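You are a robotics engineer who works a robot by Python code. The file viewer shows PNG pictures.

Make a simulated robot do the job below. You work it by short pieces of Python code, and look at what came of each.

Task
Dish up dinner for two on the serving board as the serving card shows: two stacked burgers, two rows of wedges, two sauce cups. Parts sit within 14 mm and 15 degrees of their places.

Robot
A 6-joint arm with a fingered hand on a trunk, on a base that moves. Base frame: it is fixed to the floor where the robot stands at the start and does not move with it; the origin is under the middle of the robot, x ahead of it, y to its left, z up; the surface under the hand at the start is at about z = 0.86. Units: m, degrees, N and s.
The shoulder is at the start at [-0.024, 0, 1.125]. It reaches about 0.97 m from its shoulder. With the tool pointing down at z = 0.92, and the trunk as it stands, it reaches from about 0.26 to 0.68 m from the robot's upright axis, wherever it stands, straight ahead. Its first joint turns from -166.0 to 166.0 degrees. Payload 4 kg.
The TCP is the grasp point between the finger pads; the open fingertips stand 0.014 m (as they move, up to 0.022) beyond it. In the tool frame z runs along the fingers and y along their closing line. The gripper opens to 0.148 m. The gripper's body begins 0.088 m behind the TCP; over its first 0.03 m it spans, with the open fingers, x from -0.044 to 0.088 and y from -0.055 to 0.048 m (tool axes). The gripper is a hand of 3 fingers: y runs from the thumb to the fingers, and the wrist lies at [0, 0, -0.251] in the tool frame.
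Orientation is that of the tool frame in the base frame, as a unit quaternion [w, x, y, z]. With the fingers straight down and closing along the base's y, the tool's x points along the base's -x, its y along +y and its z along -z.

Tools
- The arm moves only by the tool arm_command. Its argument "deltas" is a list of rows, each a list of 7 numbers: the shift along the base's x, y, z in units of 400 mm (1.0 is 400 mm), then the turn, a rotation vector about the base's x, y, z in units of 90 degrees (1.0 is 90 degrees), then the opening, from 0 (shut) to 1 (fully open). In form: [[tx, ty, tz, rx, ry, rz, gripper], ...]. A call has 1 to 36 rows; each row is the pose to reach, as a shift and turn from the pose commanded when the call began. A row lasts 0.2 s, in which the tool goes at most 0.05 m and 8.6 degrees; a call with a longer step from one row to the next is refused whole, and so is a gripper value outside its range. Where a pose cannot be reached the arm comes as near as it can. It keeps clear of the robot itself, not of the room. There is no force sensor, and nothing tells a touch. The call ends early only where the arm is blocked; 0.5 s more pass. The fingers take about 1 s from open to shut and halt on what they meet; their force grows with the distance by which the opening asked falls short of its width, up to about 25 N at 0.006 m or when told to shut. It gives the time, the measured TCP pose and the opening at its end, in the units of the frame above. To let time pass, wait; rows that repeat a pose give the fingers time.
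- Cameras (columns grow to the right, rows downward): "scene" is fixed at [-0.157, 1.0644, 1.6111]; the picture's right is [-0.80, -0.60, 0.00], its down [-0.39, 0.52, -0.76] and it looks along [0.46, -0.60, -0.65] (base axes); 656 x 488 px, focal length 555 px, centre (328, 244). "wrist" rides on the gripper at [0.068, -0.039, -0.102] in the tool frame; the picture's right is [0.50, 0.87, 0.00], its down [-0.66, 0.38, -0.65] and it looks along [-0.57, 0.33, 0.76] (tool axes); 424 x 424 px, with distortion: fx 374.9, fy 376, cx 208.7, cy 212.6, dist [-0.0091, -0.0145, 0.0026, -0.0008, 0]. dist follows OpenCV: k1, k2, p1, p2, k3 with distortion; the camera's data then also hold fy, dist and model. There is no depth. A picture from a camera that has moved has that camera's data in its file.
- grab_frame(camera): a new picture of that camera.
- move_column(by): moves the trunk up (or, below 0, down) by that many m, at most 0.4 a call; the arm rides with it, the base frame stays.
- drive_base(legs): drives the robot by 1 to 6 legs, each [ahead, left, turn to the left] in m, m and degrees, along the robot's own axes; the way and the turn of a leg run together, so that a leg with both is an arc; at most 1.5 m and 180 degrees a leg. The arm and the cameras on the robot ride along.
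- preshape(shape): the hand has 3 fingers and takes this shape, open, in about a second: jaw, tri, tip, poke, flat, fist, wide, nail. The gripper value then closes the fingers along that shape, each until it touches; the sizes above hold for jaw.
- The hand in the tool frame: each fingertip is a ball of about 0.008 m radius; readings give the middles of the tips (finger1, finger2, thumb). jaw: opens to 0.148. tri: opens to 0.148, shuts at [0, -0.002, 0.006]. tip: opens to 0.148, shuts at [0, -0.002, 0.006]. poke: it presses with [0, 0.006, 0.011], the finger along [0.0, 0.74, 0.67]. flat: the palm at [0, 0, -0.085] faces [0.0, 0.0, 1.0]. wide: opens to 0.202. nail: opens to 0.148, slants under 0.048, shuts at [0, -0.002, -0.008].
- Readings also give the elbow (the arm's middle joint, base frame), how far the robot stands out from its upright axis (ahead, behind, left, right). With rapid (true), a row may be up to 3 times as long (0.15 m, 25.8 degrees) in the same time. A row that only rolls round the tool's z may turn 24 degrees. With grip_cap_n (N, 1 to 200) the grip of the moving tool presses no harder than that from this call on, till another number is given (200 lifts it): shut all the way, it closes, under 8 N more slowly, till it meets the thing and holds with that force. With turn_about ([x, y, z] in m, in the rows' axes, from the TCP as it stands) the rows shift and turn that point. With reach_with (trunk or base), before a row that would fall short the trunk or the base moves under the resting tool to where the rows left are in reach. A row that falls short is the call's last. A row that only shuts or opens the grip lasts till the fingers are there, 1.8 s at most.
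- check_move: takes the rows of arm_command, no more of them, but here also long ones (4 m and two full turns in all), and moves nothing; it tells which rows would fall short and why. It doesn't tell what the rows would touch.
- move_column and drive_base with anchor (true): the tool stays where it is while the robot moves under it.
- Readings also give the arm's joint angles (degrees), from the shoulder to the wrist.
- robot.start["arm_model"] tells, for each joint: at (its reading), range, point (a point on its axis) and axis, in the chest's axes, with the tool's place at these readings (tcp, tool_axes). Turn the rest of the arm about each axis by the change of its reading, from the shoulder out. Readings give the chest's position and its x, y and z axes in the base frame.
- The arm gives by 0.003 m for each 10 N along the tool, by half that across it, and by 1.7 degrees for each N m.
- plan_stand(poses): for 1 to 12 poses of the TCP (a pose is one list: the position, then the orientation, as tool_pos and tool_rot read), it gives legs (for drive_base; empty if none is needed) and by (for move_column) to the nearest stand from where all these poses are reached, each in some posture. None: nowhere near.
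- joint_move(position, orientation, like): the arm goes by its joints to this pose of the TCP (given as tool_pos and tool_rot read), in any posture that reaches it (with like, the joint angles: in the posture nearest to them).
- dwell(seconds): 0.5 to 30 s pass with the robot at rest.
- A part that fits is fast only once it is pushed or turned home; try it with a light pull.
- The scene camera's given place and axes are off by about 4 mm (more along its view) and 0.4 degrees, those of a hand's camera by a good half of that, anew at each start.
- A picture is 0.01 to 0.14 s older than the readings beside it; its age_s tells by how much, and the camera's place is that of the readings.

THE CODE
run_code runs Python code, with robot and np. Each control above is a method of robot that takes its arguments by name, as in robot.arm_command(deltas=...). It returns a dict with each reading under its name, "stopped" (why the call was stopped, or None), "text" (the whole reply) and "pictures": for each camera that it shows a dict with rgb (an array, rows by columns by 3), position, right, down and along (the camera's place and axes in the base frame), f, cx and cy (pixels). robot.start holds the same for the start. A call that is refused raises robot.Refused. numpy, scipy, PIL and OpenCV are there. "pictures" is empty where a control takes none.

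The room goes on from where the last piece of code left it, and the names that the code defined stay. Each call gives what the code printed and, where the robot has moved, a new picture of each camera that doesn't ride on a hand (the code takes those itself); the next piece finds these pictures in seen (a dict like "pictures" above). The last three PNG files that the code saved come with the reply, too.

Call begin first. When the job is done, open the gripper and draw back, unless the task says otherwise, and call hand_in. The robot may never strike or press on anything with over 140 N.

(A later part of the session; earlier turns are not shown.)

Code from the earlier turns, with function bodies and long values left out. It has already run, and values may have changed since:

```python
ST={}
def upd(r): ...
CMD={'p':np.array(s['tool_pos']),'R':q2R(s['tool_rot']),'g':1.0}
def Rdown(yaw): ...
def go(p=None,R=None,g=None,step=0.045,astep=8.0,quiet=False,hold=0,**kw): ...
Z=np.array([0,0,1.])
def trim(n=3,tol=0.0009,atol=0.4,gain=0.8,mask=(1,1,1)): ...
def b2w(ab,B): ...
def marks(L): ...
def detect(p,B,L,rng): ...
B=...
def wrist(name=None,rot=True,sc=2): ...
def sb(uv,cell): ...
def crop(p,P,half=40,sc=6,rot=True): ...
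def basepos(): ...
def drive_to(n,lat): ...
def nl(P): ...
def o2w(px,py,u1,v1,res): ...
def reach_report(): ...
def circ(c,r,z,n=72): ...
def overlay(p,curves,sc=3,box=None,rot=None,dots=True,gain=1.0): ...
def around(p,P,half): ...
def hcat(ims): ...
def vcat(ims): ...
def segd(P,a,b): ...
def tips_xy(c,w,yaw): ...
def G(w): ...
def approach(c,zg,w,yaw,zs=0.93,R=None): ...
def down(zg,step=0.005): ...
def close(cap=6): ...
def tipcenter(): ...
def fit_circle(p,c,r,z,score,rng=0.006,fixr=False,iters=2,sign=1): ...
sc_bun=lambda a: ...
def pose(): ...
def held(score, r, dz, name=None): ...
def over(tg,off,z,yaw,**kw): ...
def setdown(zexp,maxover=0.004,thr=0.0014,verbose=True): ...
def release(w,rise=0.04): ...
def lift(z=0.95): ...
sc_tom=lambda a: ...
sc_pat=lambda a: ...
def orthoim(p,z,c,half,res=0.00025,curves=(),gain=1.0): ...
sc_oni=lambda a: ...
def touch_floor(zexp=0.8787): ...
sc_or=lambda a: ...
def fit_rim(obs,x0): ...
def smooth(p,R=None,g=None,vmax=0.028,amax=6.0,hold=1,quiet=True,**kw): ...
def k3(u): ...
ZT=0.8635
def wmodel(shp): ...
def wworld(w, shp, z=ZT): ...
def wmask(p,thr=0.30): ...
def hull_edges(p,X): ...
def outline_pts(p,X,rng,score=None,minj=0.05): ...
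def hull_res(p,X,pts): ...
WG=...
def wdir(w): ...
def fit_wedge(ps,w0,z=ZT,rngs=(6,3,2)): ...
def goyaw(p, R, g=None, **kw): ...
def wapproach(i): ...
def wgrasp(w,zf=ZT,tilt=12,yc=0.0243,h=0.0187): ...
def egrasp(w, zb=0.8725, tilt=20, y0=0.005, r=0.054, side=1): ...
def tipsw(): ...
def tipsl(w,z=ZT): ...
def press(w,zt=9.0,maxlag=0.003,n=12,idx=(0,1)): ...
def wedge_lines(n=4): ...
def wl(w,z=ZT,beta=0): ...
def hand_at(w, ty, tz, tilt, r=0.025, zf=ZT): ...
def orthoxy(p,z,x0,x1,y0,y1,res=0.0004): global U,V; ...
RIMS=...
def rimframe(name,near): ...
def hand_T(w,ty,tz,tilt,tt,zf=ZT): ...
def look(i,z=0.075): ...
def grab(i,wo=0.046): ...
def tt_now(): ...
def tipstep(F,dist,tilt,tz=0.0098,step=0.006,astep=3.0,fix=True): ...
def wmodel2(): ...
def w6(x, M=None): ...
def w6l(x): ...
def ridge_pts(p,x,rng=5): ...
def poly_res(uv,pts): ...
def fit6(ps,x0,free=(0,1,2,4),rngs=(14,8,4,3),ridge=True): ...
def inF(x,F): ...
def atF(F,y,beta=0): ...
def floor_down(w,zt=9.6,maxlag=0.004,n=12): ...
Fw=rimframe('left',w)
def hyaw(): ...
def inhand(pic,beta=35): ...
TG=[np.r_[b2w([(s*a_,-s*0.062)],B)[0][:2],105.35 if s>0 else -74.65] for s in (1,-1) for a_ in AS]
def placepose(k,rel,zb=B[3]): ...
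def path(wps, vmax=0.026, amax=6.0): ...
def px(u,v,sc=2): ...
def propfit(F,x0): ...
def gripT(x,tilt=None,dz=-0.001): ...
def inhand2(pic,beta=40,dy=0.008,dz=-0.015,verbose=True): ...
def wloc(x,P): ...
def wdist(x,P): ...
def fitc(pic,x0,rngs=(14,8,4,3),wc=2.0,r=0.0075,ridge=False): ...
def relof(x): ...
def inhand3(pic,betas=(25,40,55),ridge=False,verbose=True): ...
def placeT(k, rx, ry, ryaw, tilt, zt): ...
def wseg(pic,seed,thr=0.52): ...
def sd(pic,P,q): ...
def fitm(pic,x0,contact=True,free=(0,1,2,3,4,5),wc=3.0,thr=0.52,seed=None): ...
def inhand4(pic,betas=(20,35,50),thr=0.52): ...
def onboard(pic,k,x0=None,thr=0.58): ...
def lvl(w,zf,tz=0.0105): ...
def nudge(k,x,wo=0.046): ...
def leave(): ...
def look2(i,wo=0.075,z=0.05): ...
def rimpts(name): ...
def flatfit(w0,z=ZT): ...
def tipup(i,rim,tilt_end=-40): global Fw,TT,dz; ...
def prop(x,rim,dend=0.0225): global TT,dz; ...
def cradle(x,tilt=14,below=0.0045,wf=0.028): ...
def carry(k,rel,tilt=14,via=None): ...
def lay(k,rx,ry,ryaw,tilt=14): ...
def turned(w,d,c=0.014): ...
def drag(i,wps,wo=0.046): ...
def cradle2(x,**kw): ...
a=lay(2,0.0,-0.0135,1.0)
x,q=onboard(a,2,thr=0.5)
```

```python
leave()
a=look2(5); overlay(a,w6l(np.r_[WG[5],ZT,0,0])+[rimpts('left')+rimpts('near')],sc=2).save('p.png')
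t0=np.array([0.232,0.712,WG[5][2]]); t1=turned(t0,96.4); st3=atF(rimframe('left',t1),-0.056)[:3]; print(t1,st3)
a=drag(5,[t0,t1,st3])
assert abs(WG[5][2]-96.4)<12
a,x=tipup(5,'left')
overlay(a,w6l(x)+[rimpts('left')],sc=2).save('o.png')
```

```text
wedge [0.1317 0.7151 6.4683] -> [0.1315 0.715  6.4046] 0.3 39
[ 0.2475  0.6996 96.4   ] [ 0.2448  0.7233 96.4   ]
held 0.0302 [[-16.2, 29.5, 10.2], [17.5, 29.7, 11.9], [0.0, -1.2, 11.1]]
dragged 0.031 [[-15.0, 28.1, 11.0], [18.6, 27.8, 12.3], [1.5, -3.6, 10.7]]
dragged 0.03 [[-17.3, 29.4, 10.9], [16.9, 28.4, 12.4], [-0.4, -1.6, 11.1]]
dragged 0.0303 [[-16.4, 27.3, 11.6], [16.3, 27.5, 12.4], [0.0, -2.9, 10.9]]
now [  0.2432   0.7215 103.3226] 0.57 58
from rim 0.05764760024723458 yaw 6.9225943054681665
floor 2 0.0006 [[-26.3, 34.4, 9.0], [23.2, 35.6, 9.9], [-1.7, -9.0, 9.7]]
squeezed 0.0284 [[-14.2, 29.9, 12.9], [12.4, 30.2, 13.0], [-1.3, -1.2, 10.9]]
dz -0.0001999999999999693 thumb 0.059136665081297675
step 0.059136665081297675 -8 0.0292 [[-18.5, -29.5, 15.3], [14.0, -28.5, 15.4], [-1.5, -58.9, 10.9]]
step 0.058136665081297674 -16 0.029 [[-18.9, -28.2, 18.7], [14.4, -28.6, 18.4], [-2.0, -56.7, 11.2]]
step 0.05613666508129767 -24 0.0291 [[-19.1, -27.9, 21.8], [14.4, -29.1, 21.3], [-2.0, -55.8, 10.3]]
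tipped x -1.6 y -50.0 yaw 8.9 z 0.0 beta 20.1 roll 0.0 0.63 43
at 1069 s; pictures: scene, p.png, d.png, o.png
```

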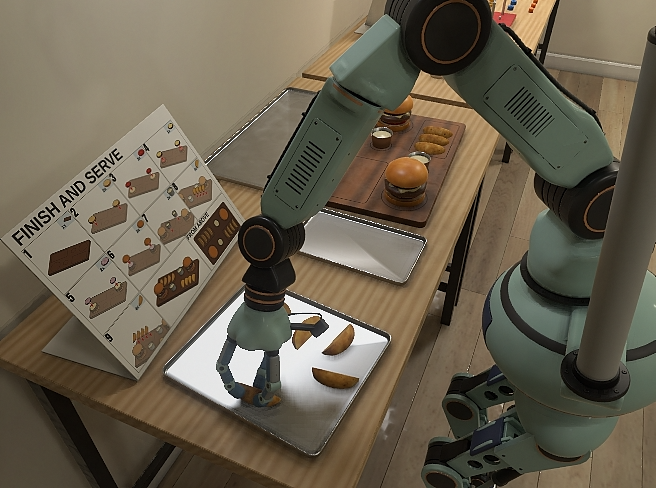

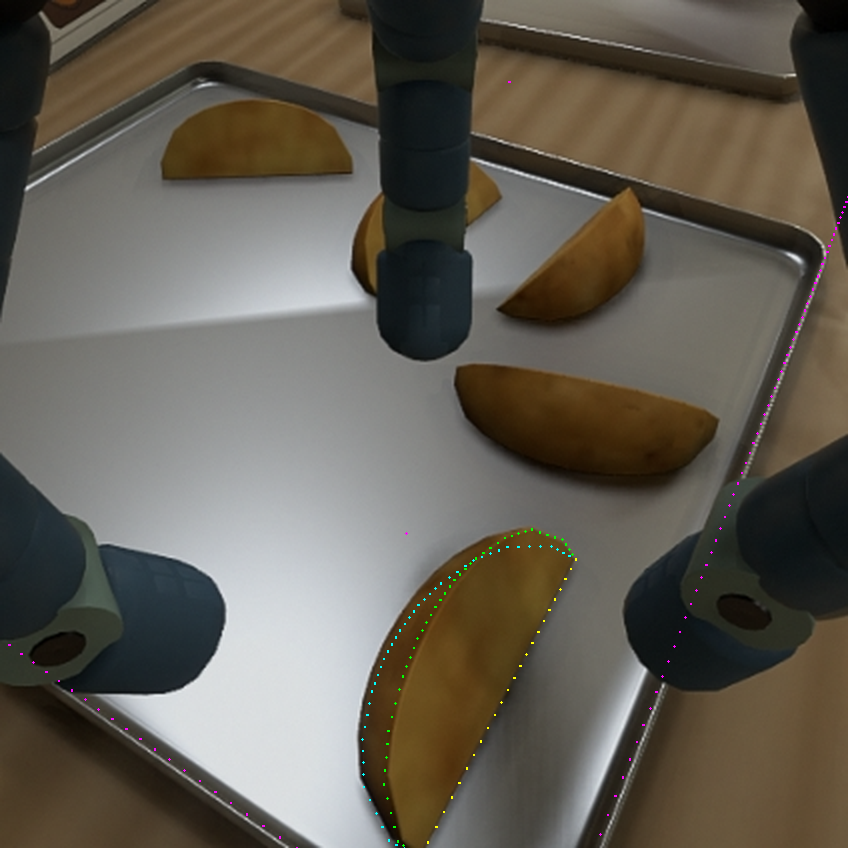

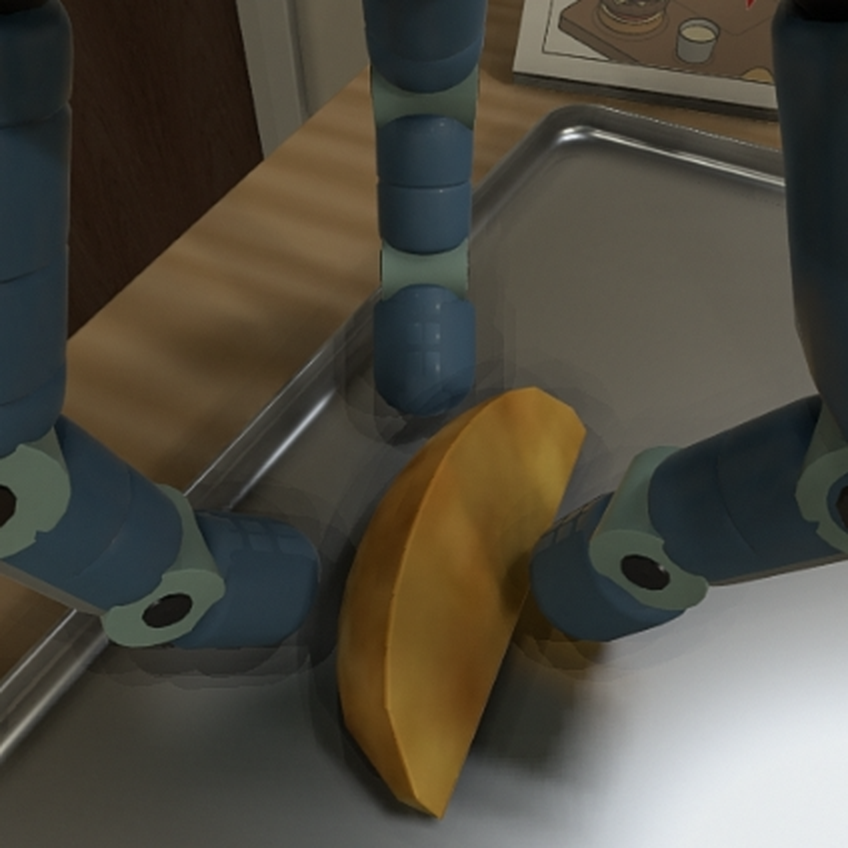

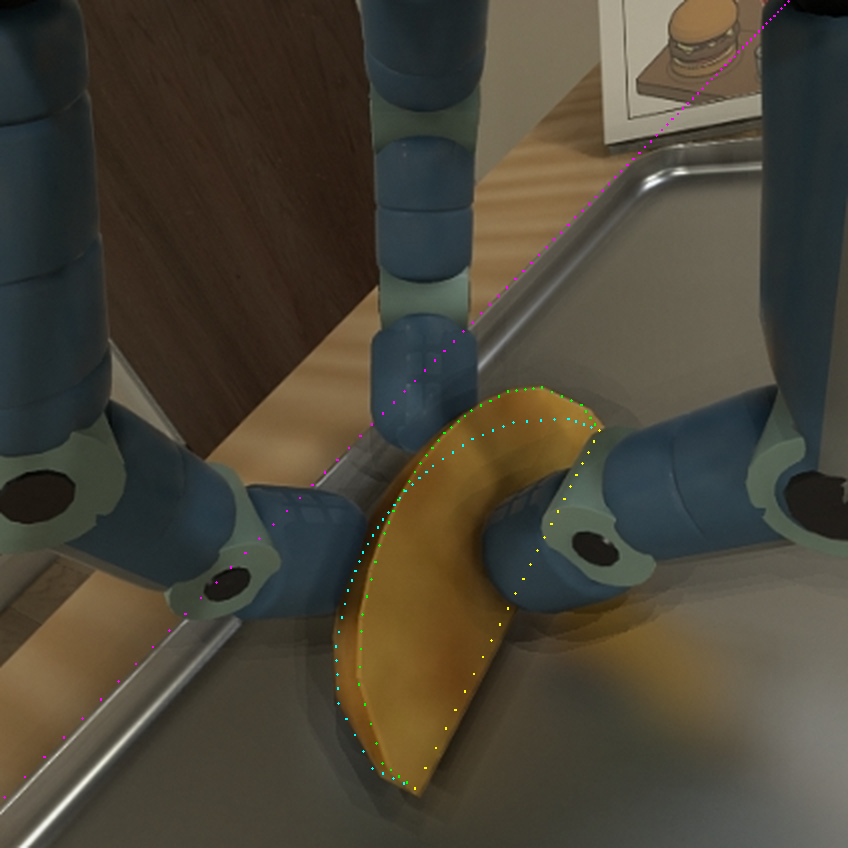

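```python
dz=-0.0015
x=prop(x,'left',dend=0.0235)
```

```text
step 0.044 -28 0.0308 [[-16.3, -16.7, 25.0], [14.8, -17.2, 24.1], [-0.8, -42.9, 11.9]]
step 0.035 -34 0.0308 [[-15.8, -11.6, 26.5], [15.3, -12.1, 25.7], [-0.4, -36.5, 11.0]]
step 0.029 -37 0.0307 [[-15.6, -6.2, 27.2], [15.5, -6.5, 26.3], [-0.1, -30.1, 10.2]]
step 0.0235 -38 0.0288 [[-16.1, -1.4, 28.1], [15.2, -1.1, 28.3], [-0.5, -24.3, 9.4]]
step 0.032 -5 0.053 [[-28.9, 18.6, 20.7], [29.2, 18.7, 20.5], [0.7, -33.6, 15.7]]
prop x -3.5 y -18.4 yaw 0.7 z 2.8 beta 29.7 roll 0.0 0.5 130
at 1076 s; pictures: scene, o.png
```

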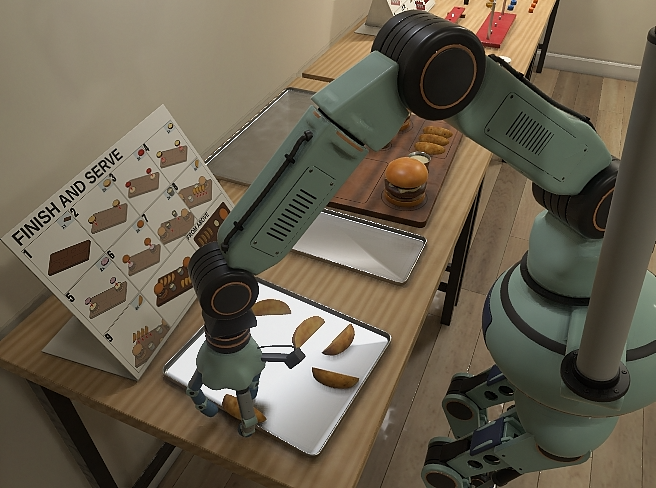

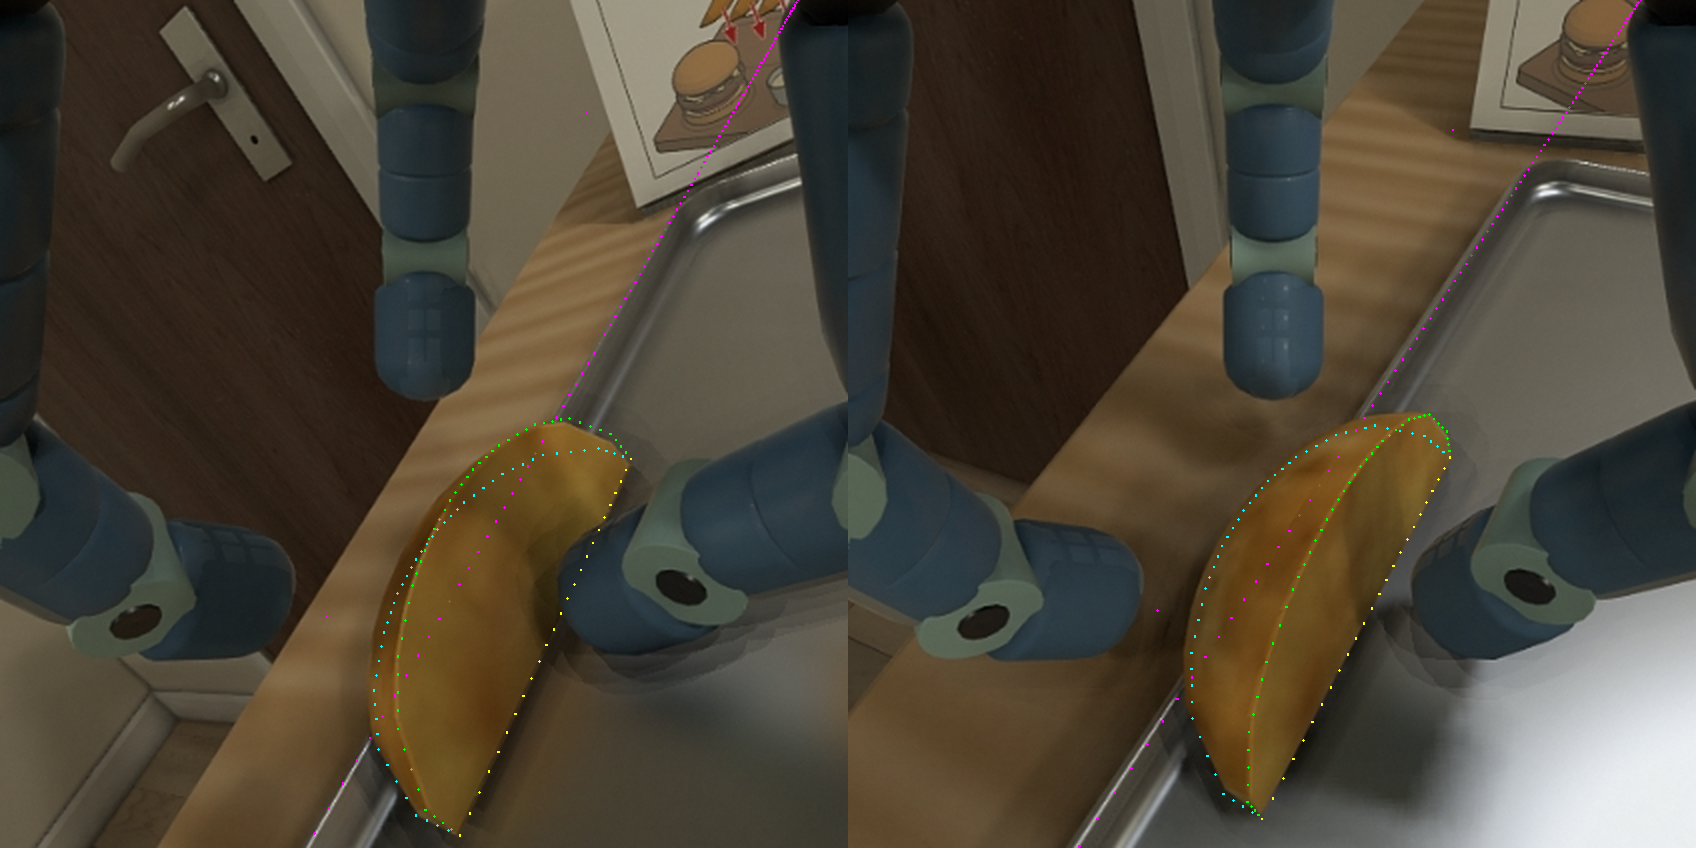

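```python
a=cradle2(x)
```

```text
open [[-29.6, 35.4, 6.4], [28.5, 35.3, 6.1], [-0.7, -13.9, 19.8]]
0.042 0.0416 [[-24.3, 31.5, 8.5], [23.3, 31.9, 8.0], [-0.9, -8.3, 16.7]]
0.035 0.0299 [[-16.0, 28.1, 10.9], [14.6, 28.1, 10.6], [-0.3, -1.3, 16.6]]
0.031 0.0313 [[-20.0, 29.2, 7.8], [19.3, 30.1, 8.4], [0.1, -4.2, 16.3]]
0.028 0.026 [[-10.3, 27.5, 12.0], [9.7, 26.4, 13.6], [-0.9, 3.1, 17.8]]
0.0278 [[-18.8, 27.6, 31.4], [17.5, 26.8, 31.9], [-0.0, -2.7, 38.6]]
0.0219 [[0.0153, 0.0089, 0.0058], [-0.0164, 0.0102, 0.0061], [0.0009, -0.0197, 0.0053]]
at 1087 s; pictures: scene, o.png
```

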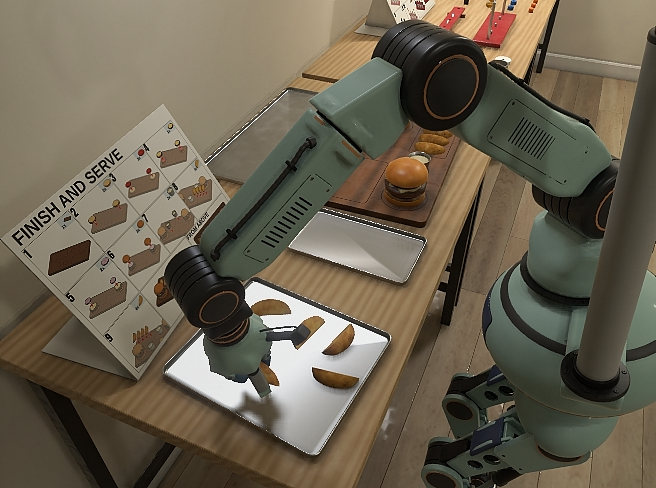

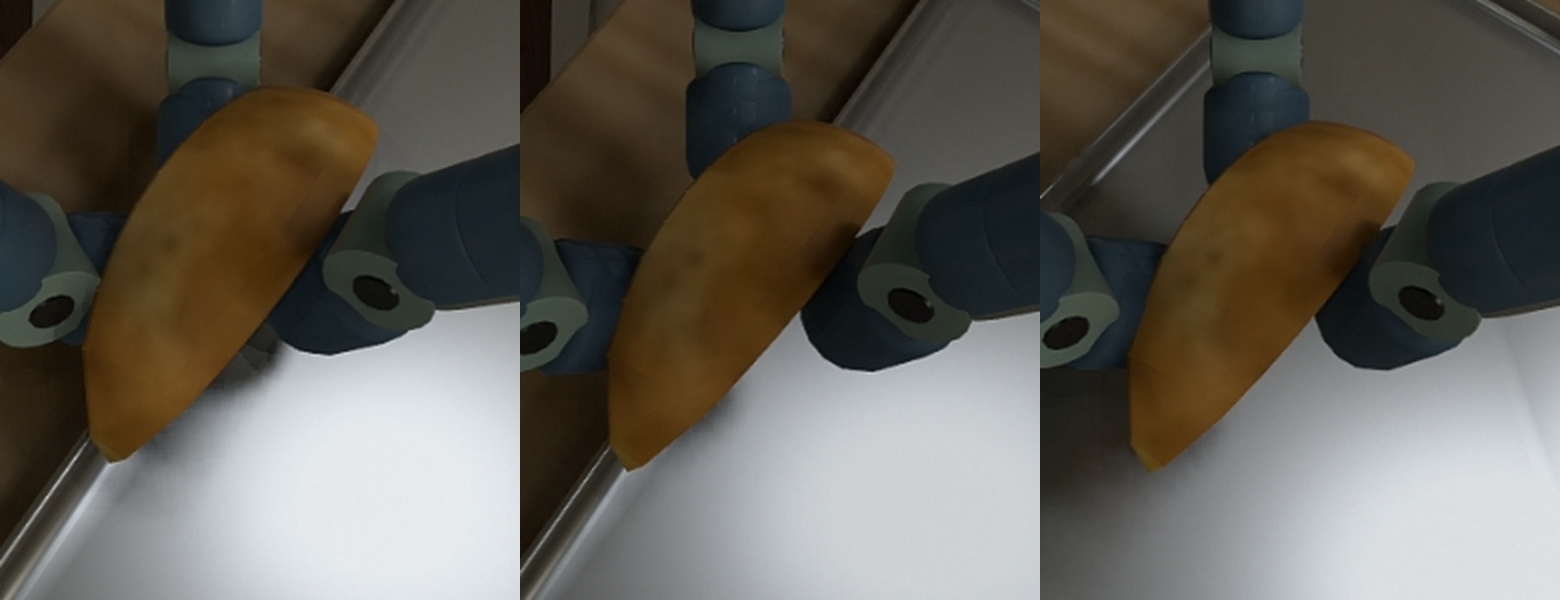

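```python
go(CMD['p']-Z*0.022,step=0.006,quiet=True,hold=1); print(ST['grip_width'],ST['fingertips'],tipsl(Fw))
a1=wrist()
upd(robot.dwell(seconds=2)); print(ST['grip_width'],ST['fingertips'])
a2=wrist()
smooth(CMD['p']+wdir(Fw)[0]*0.04,vmax=0.02); print(ST['grip_width'],ST['fingertips'])
a3=wrist()
hcat([overlay(q,[],sc=2,box=(60,0,320,300)) for q in (a1,a2,a3)]).save('o.png')
```

```text
0.0224 [[0.0153, 0.0089, 0.0058], [-0.0161, 0.009, 0.0066], [0.0009, -0.0197, 0.0053]] [[-18.5, -41.6, 21.4], [12.9, -41.3, 20.6], [-3.8, -69.0, 28.9]]
0.0224 [[0.0153, 0.0089, 0.0058], [-0.0161, 0.009, 0.0066], [0.0009, -0.0197, 0.0053]]
0.0224 [[0.0153, 0.0089, 0.0058], [-0.0161, 0.009, 0.0066], [0.0009, -0.0197, 0.0053]]
at 1091 s; pictures: scene, o.png
```

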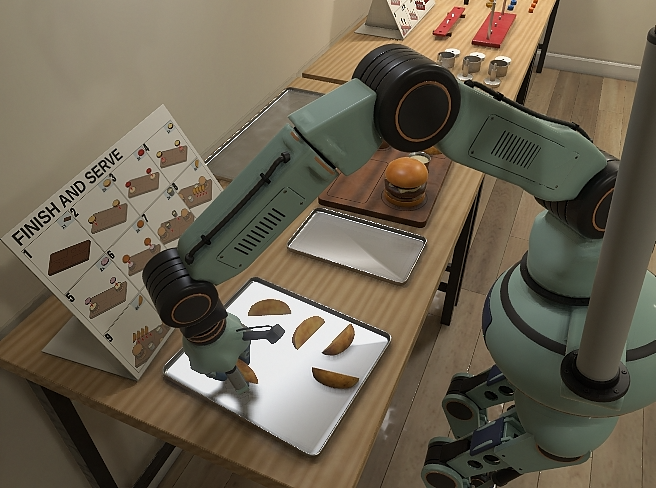

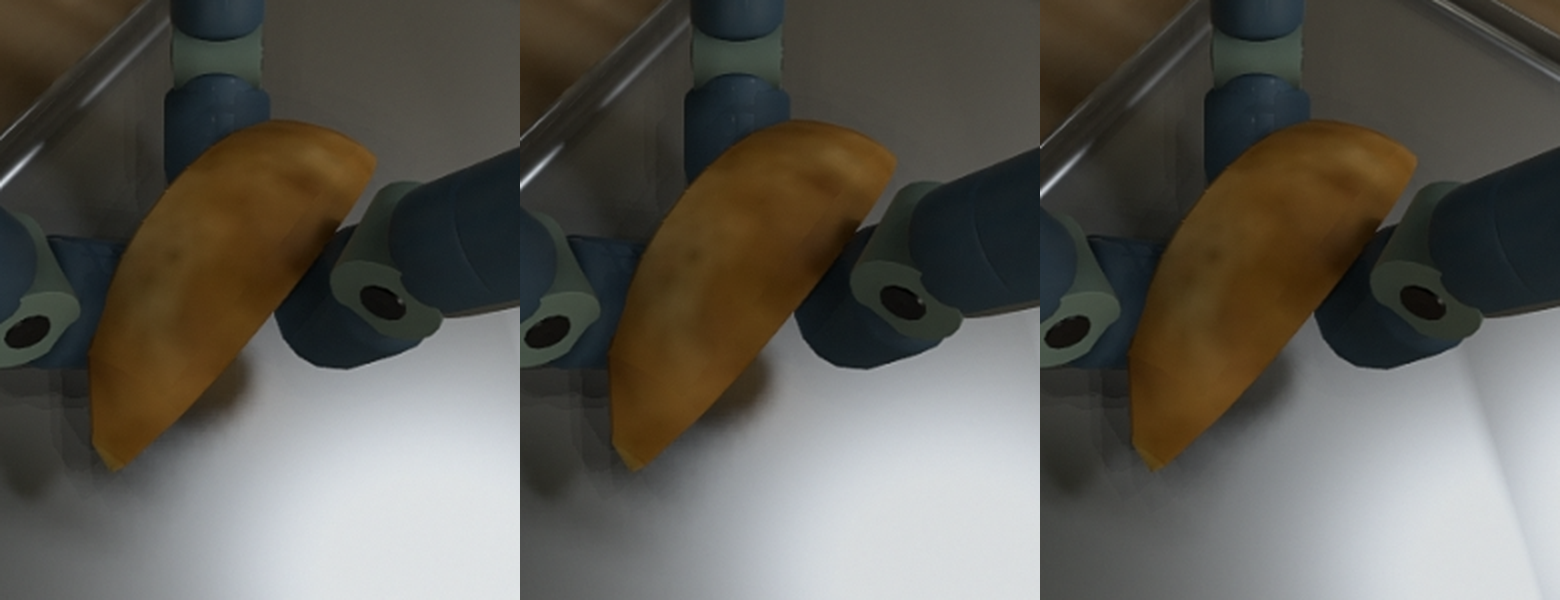

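```python
a=carry(3,[0.0,-0.0135,0,0.0])
overlay(a,w6l(np.r_[TG[3],B[3],0,0])[1:],sc=2).save('p.png')
```

```text
every row is in reach
0.0225 [55.5, 42.8, 0.0, 82.7, -1.9, 38.5, -145.3] [[-15.5, 20.4, 30.0], [15.9, 20.2, 29.2], [-1.2, -7.3, 37.3]]
at 1104 s; pictures: scene, p.png
```

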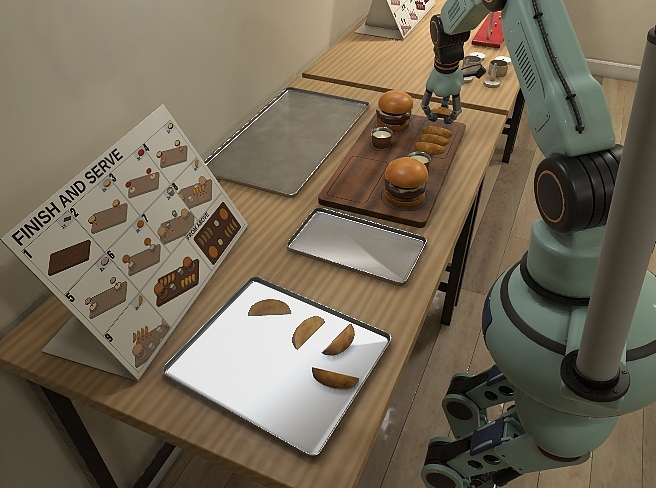

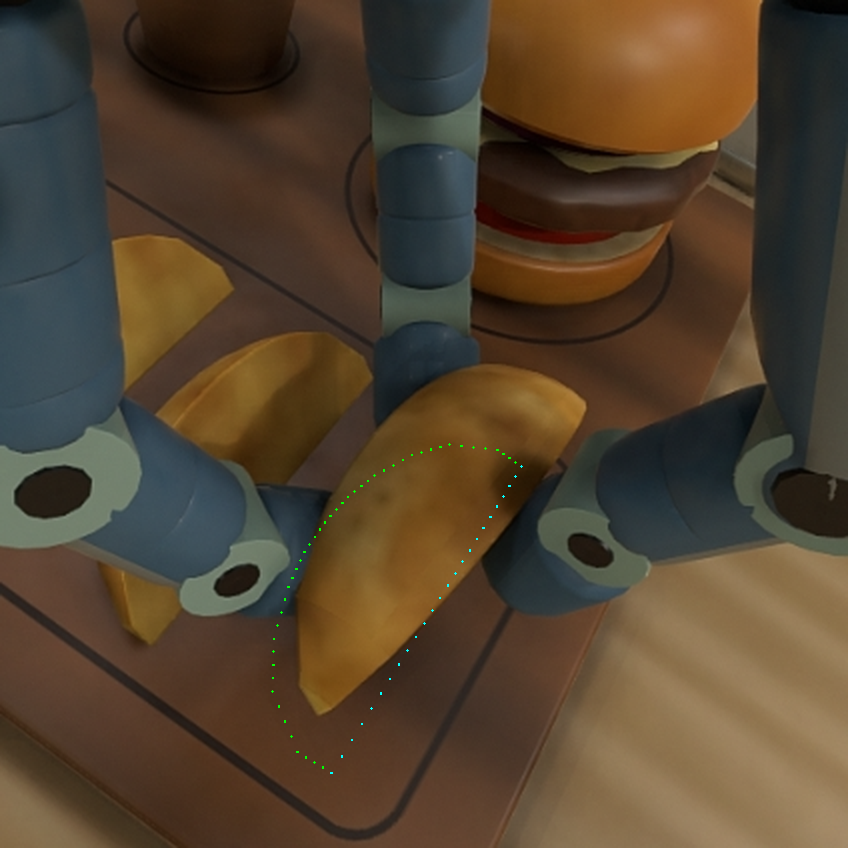

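```python
def lay2(k,rx,ry,ryaw,tilt=14,ws=(0.032,0.038,0.044,0.049)):
    p,R=placeT(k,rx,ry,ryaw,tilt,0.026); go(p,R,step=0.005,quiet=True,hold=1); trim()
    zf=np.array(tipsl(TG[k],B[3]))[:2,2].min()/1000
    go(p-Z*(zf-0.0090),step=0.003,quiet=True,hold=1); print(tipsl(TG[k],B[3]))
    ps=[]
    for w in ws:
        go(g=G(w),quiet=True,hold=1); print(w,ST['grip_width'],tipsl(TG[k],B[3])); ps.append(wrist())
    go(CMD['p']+wdir(TG[k])[1]*0.004,step=0.002,quiet=True,hold=1); print(tipsl(TG[k],B[3])); ps.append(wrist())
    tg=w6l(np.r_[TG[k],B[3],0,0])[1:]
    hcat([overlay(q,tg,sc=2,box=(80,0,300,300)) for q in ps[1:]]).save('o.png'); overlay(ps[-1],[],sc=2).save('p.png'); return ps[-1]
a=lay2(3,0.0,-0.0135,0.0)
x,q=onboard(a,3,thr=0.5)
```

```text
[[-13.9, 19.2, 10.6], [17.5, 19.0, 9.8], [0.5, -8.5, 17.9]]
0.032 0.032 [[-19.9, 21.5, 10.4], [20.6, 21.7, 10.9], [1.7, -12.6, 19.2]]
0.038 0.0394 [[-23.1, 23.5, 9.5], [23.7, 22.7, 10.3], [-0.3, -16.9, 18.4]]
0.044 0.0469 [[-26.9, 24.9, 9.5], [26.5, 23.6, 10.3], [-0.1, -20.1, 20.5]]
0.049 0.0504 [[-28.1, 28.0, 9.0], [28.6, 26.3, 9.4], [0.9, -20.7, 20.0]]
[[-28.8, 30.9, 10.5], [30.3, 30.7, 11.1], [0.5, -16.9, 21.2]]
wedge 3 dx 1.8 dy -0.7 yaw -2.2 err 0.95
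at 1111 s; pictures: scene, o.png, p.png
```

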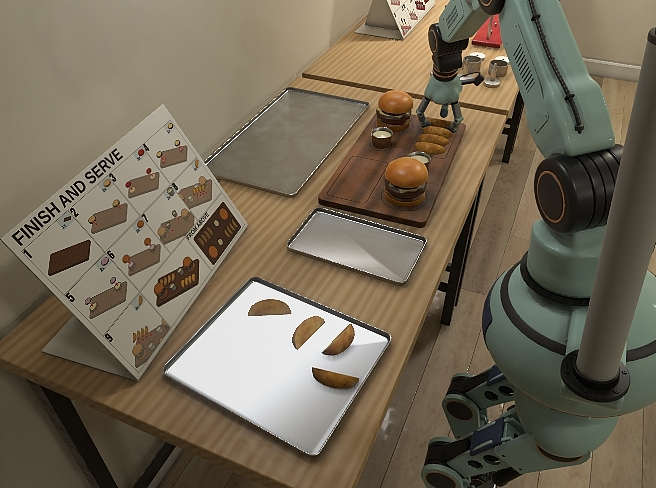

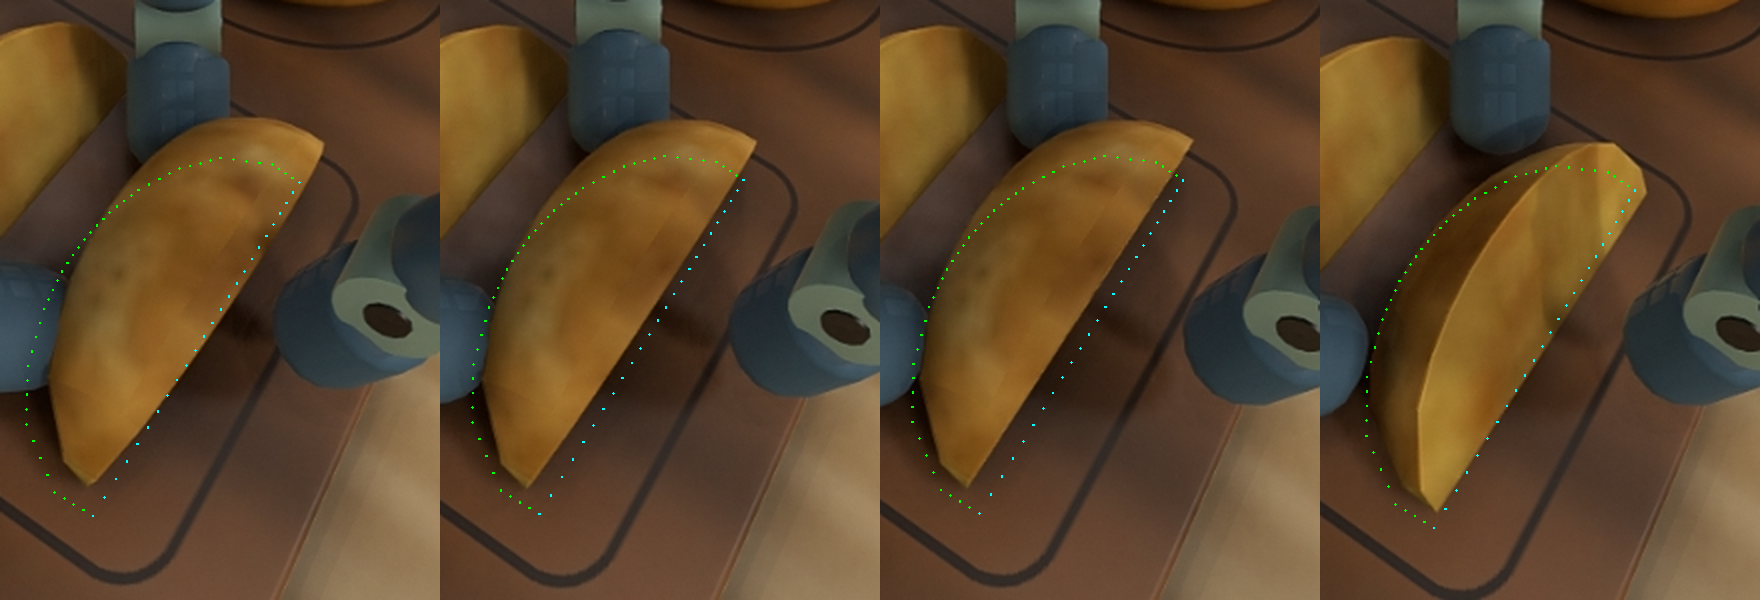

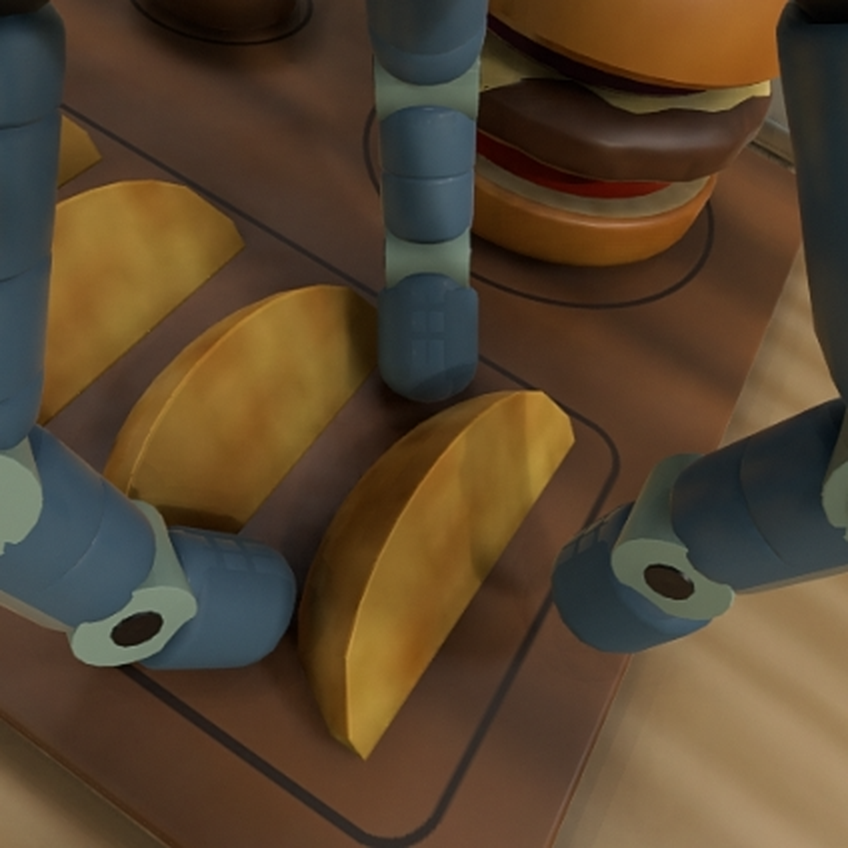

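```python
leave()
go([0.36,0.30,1.05],Rdown(0),quiet=True)
a=look2(2); overlay(a,w6l(np.r_[WG[2],ZT,0,0])+[rimpts('right')+rimpts('far')],sc=2).save('p.png')
print(ST['joint angles'])
t1=turned(WG[2],-83.55-4); st3=atF(rimframe('right',t1),-0.057)[:3]; st3[2]-=4; print(t1,st3)
a=drag(2,[t1,st3])
overlay(a,w6l(np.r_[WG[2],ZT,0,0])+[rimpts('right')],sc=2).save('o.png')
```

```text
wedge [  0.3317   0.5949 -49.9598] -> [  0.3313   0.5948 -49.9156] 0.34 56
[-24.5, 27.2, 0.0, 104.1, -5.3, 41.9, 91.5]
[  0.3397   0.598  -87.55  ] [  0.3407   0.589  -87.55  ]
held 0.0309 [[-15.7, 30.2, 11.2], [16.5, 30.2, 10.8], [-1.2, -1.3, 10.4]]
dragged 0.0293 [[-17.0, 28.4, 13.0], [14.6, 30.1, 12.2], [-0.6, -2.5, 11.1]]
dragged 0.0301 [[-16.2, 27.8, 12.3], [17.3, 28.3, 12.1], [0.6, -3.1, 10.9]]
now [  0.3403   0.5903 -83.0989] 0.77 54
at 1133 s; pictures: scene, p.png, d.png, o.png
```

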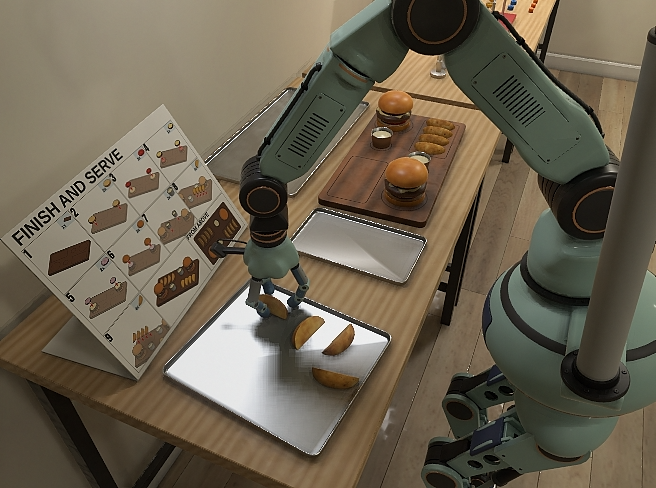

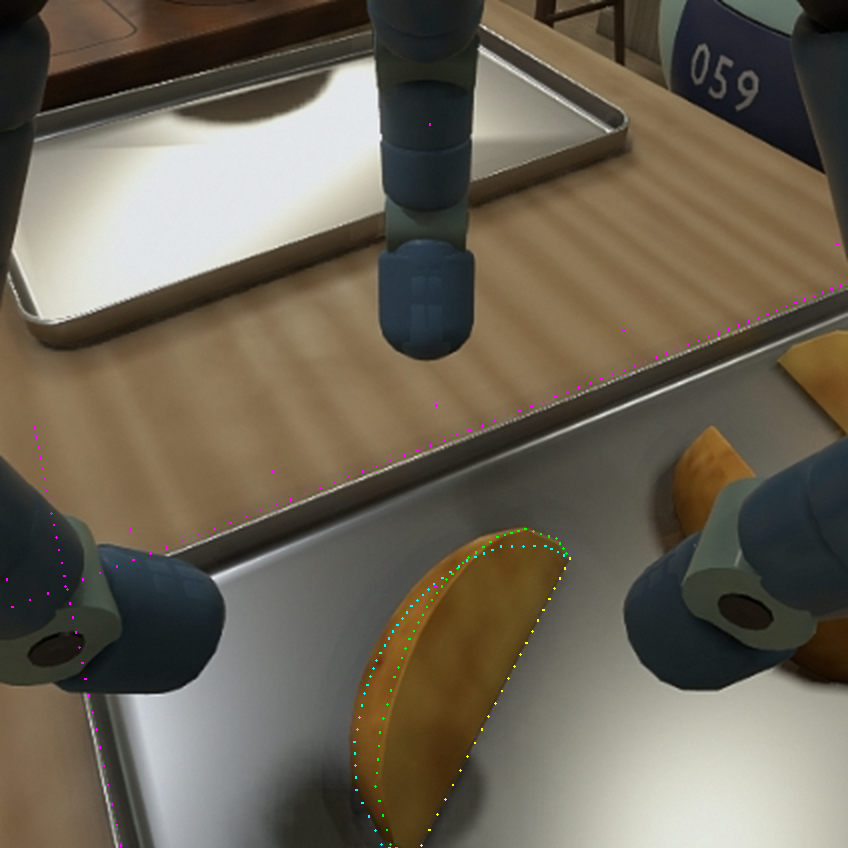

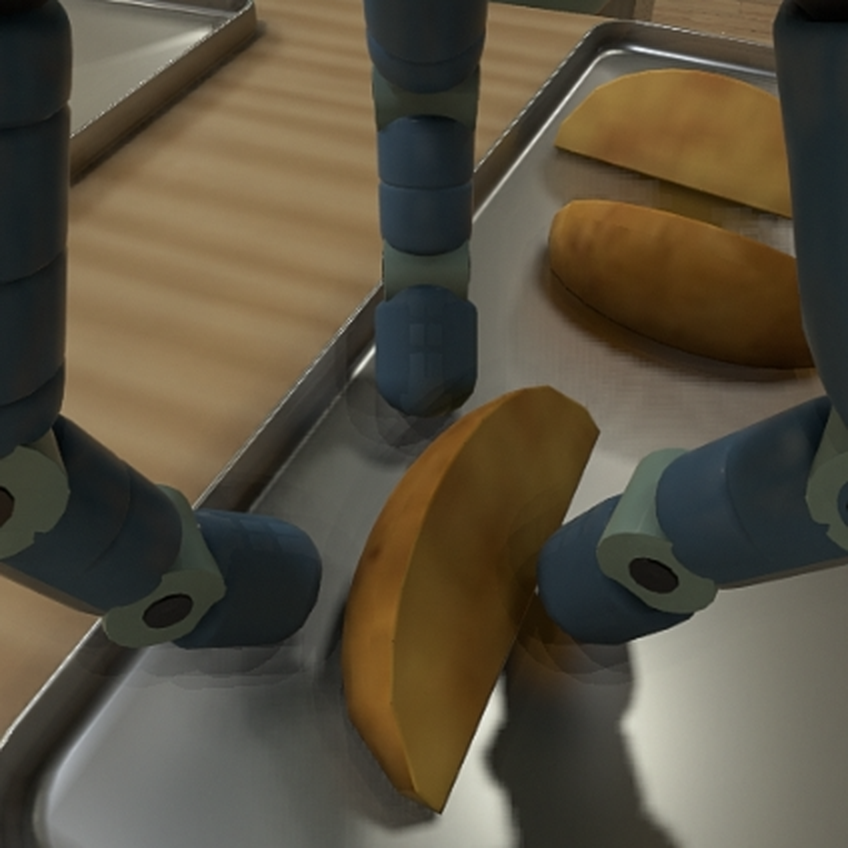

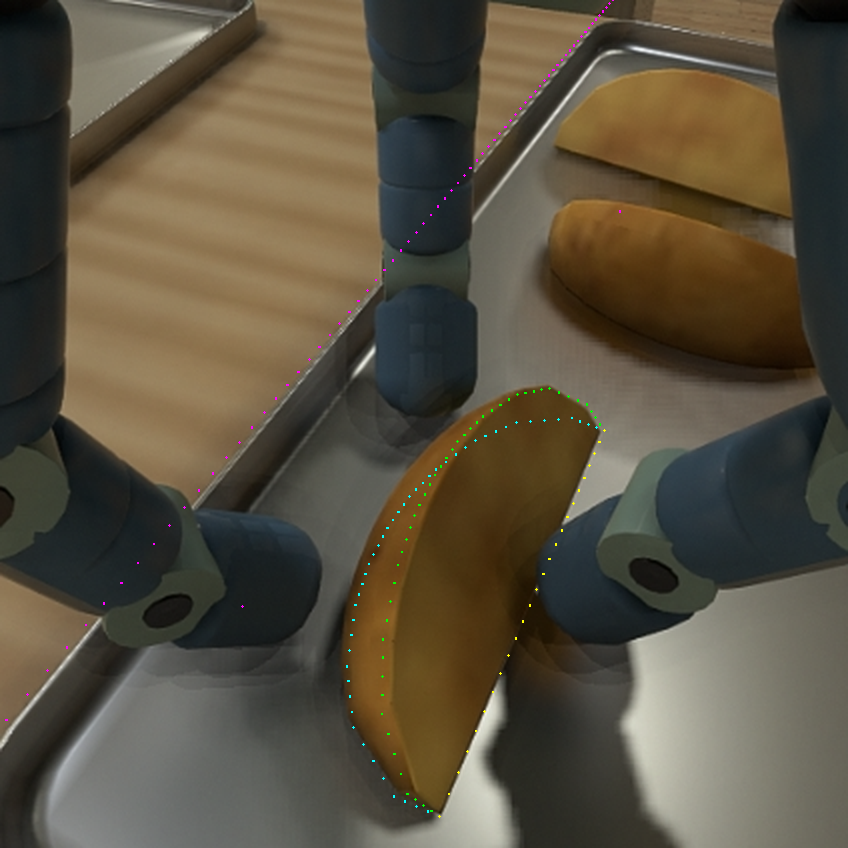

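```python
P_,a_=RIMS['right']; RIMS['right']=(np.array(P_)-wdir([0,0,a_])[1][:2]*0.0022,a_)
a,x=tipup(2,'right')
overlay(a,w6l(x)+[rimpts('right')],sc=2).save('p.png')
assert x[4]>16 and ST['grip_width']>0.026
dz=min(dz,-0.0012)
x=prop(x,'right',dend=0.0235)
```

```text
from rim 0.056162724442878384 yaw 0.45111486677991763
floor 5 0.0043 [[-23.4, 34.8, 10.0], [26.3, 34.5, 9.7], [0.3, -8.8, 10.3]]
squeezed 0.0335 [[-16.0, 30.6, 9.2], [20.3, 29.9, 9.7], [1.7, -1.6, 8.7]]
dz -0.003199999999999972 thumb 0.057862671750755434
step 0.057862671750755434 -8 0.0326 [[-15.9, -26.2, 14.2], [20.4, -27.4, 15.1], [2.5, -57.4, 10.4]]
step 0.056862671750755434 -16 0.0318 [[-18.3, -28.4, 17.1], [17.9, -29.6, 16.4], [-0.7, -59.0, 9.2]]
step 0.05486267175075543 -24 0.0318 [[-18.0, -28.4, 22.1], [18.2, -29.5, 21.2], [0.0, -56.7, 10.4]]
tipped x -0.7 y -49.9 yaw 6.3 z 0.0 beta 24.7 roll 0.0 0.8 66
step 0.044 -28 0.0327 [[-16.8, -18.1, 24.3], [19.5, -17.6, 23.1], [1.1, -45.4, 10.8]]
step 0.035 -34 0.0304 [[-14.9, -9.7, 28.2], [20.1, -10.4, 26.3], [1.0, -35.5, 10.4]]
step 0.029 -37 0.0296 [[-16.2, -6.9, 27.5], [17.9, -7.2, 25.9], [-0.2, -31.8, 8.6]]
step 0.0235 -38 0.0292 [[-16.1, -2.0, 28.5], [18.2, -2.3, 26.8], [0.7, -26.1, 8.8]]
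step 0.032 -5 0.0516 [[-30.3, 19.7, 21.1], [27.8, 18.7, 20.7], [-1.5, -31.1, 16.8]]
prop x -2.4 y -21.1 yaw -0.3 z 4.2 beta 28.4 roll 0.0 0.49 118
at 1152 s; pictures: scene, p.png, o.png
```

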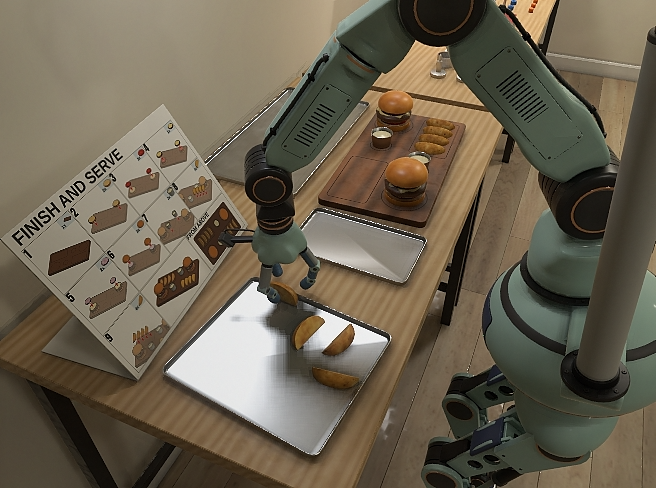

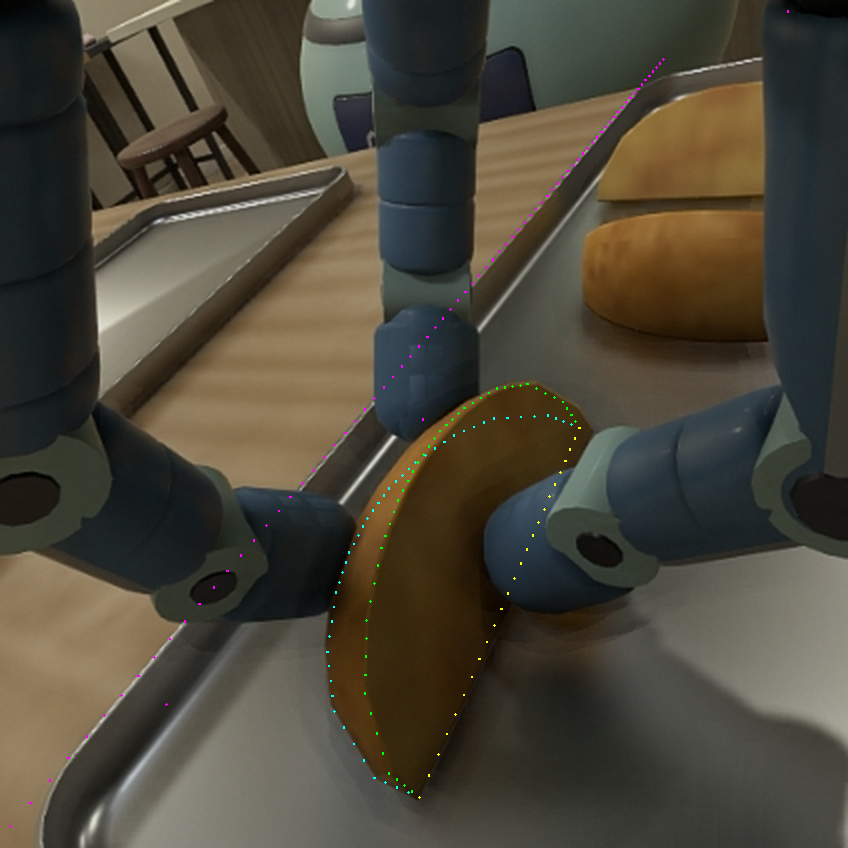

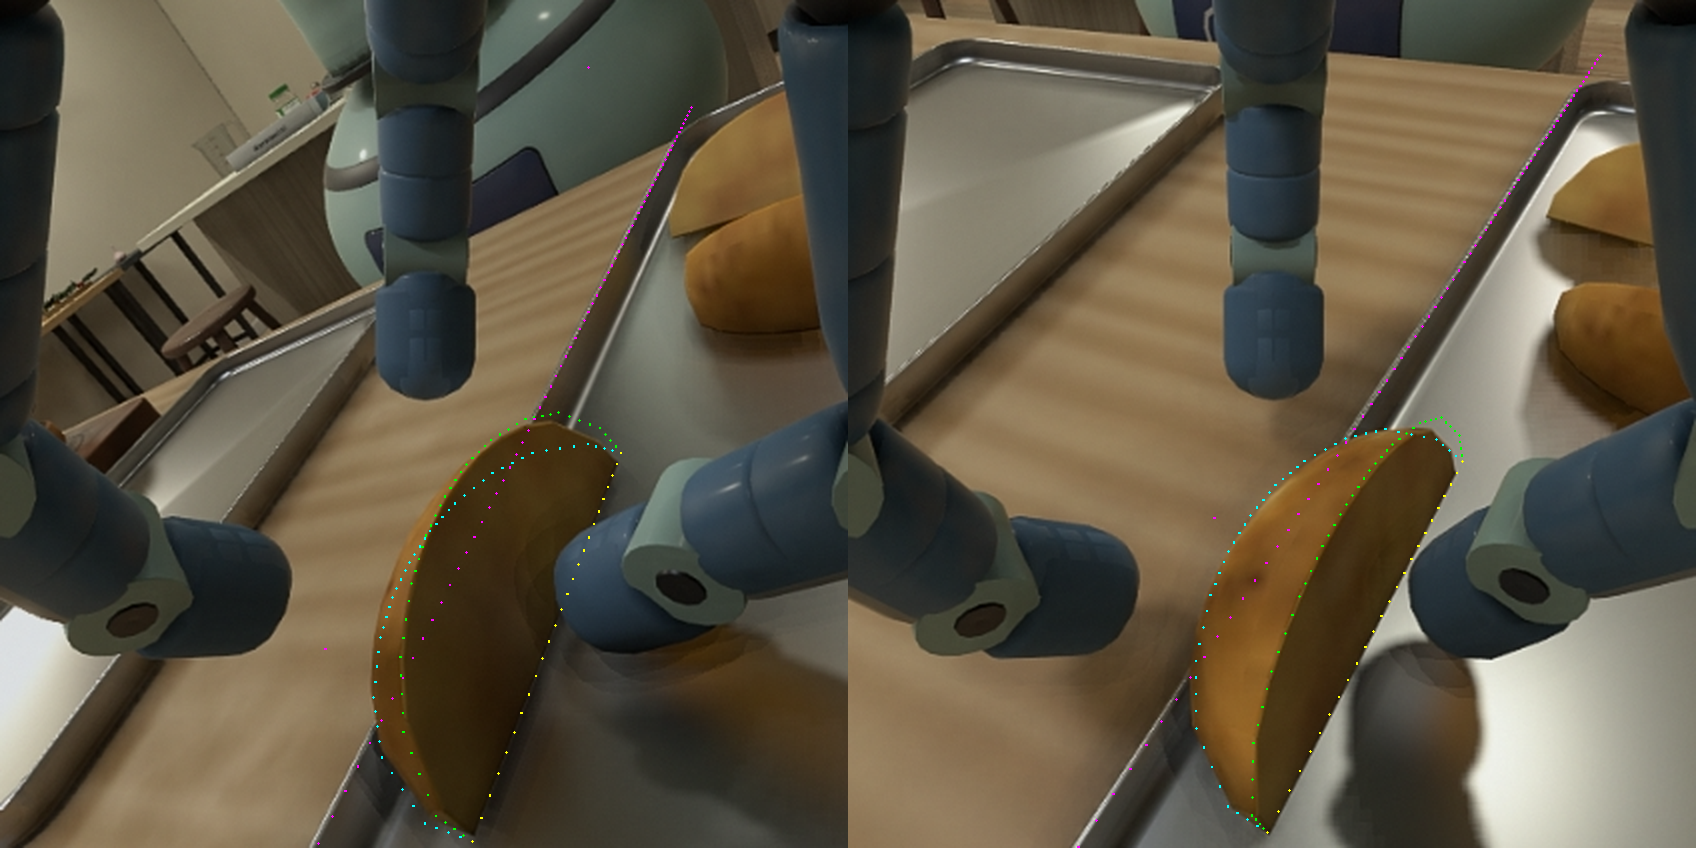

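```python
a=cradle2(x)
```

```text
open [[-28.9, 35.7, 5.9], [29.3, 35.8, 5.9], [0.3, -13.8, 18.0]]
0.042 0.0409 [[-22.6, 31.7, 6.2], [23.9, 32.2, 7.4], [0.1, -9.7, 15.5]]
0.035 0.0302 [[-15.5, 27.3, 7.7], [17.7, 28.9, 7.1], [-0.2, -2.0, 14.9]]
0.031 0.0317 [[-18.9, 29.4, 6.8], [19.0, 28.8, 6.8], [0.4, -4.3, 14.6]]
0.028 0.0268 [[-17.7, 28.6, 5.4], [18.6, 29.1, 5.9], [0.7, -3.8, 14.1]]
0.0283 [[-17.4, 27.9, 28.9], [20.4, 28.8, 27.5], [1.4, -4.4, 35.8]]
0.0283 [[0.0187, 0.0103, 0.0048], [-0.0191, 0.0116, 0.006], [-0.0002, -0.0226, 0.0059]]
at 1162 s; pictures: scene, o.png
```

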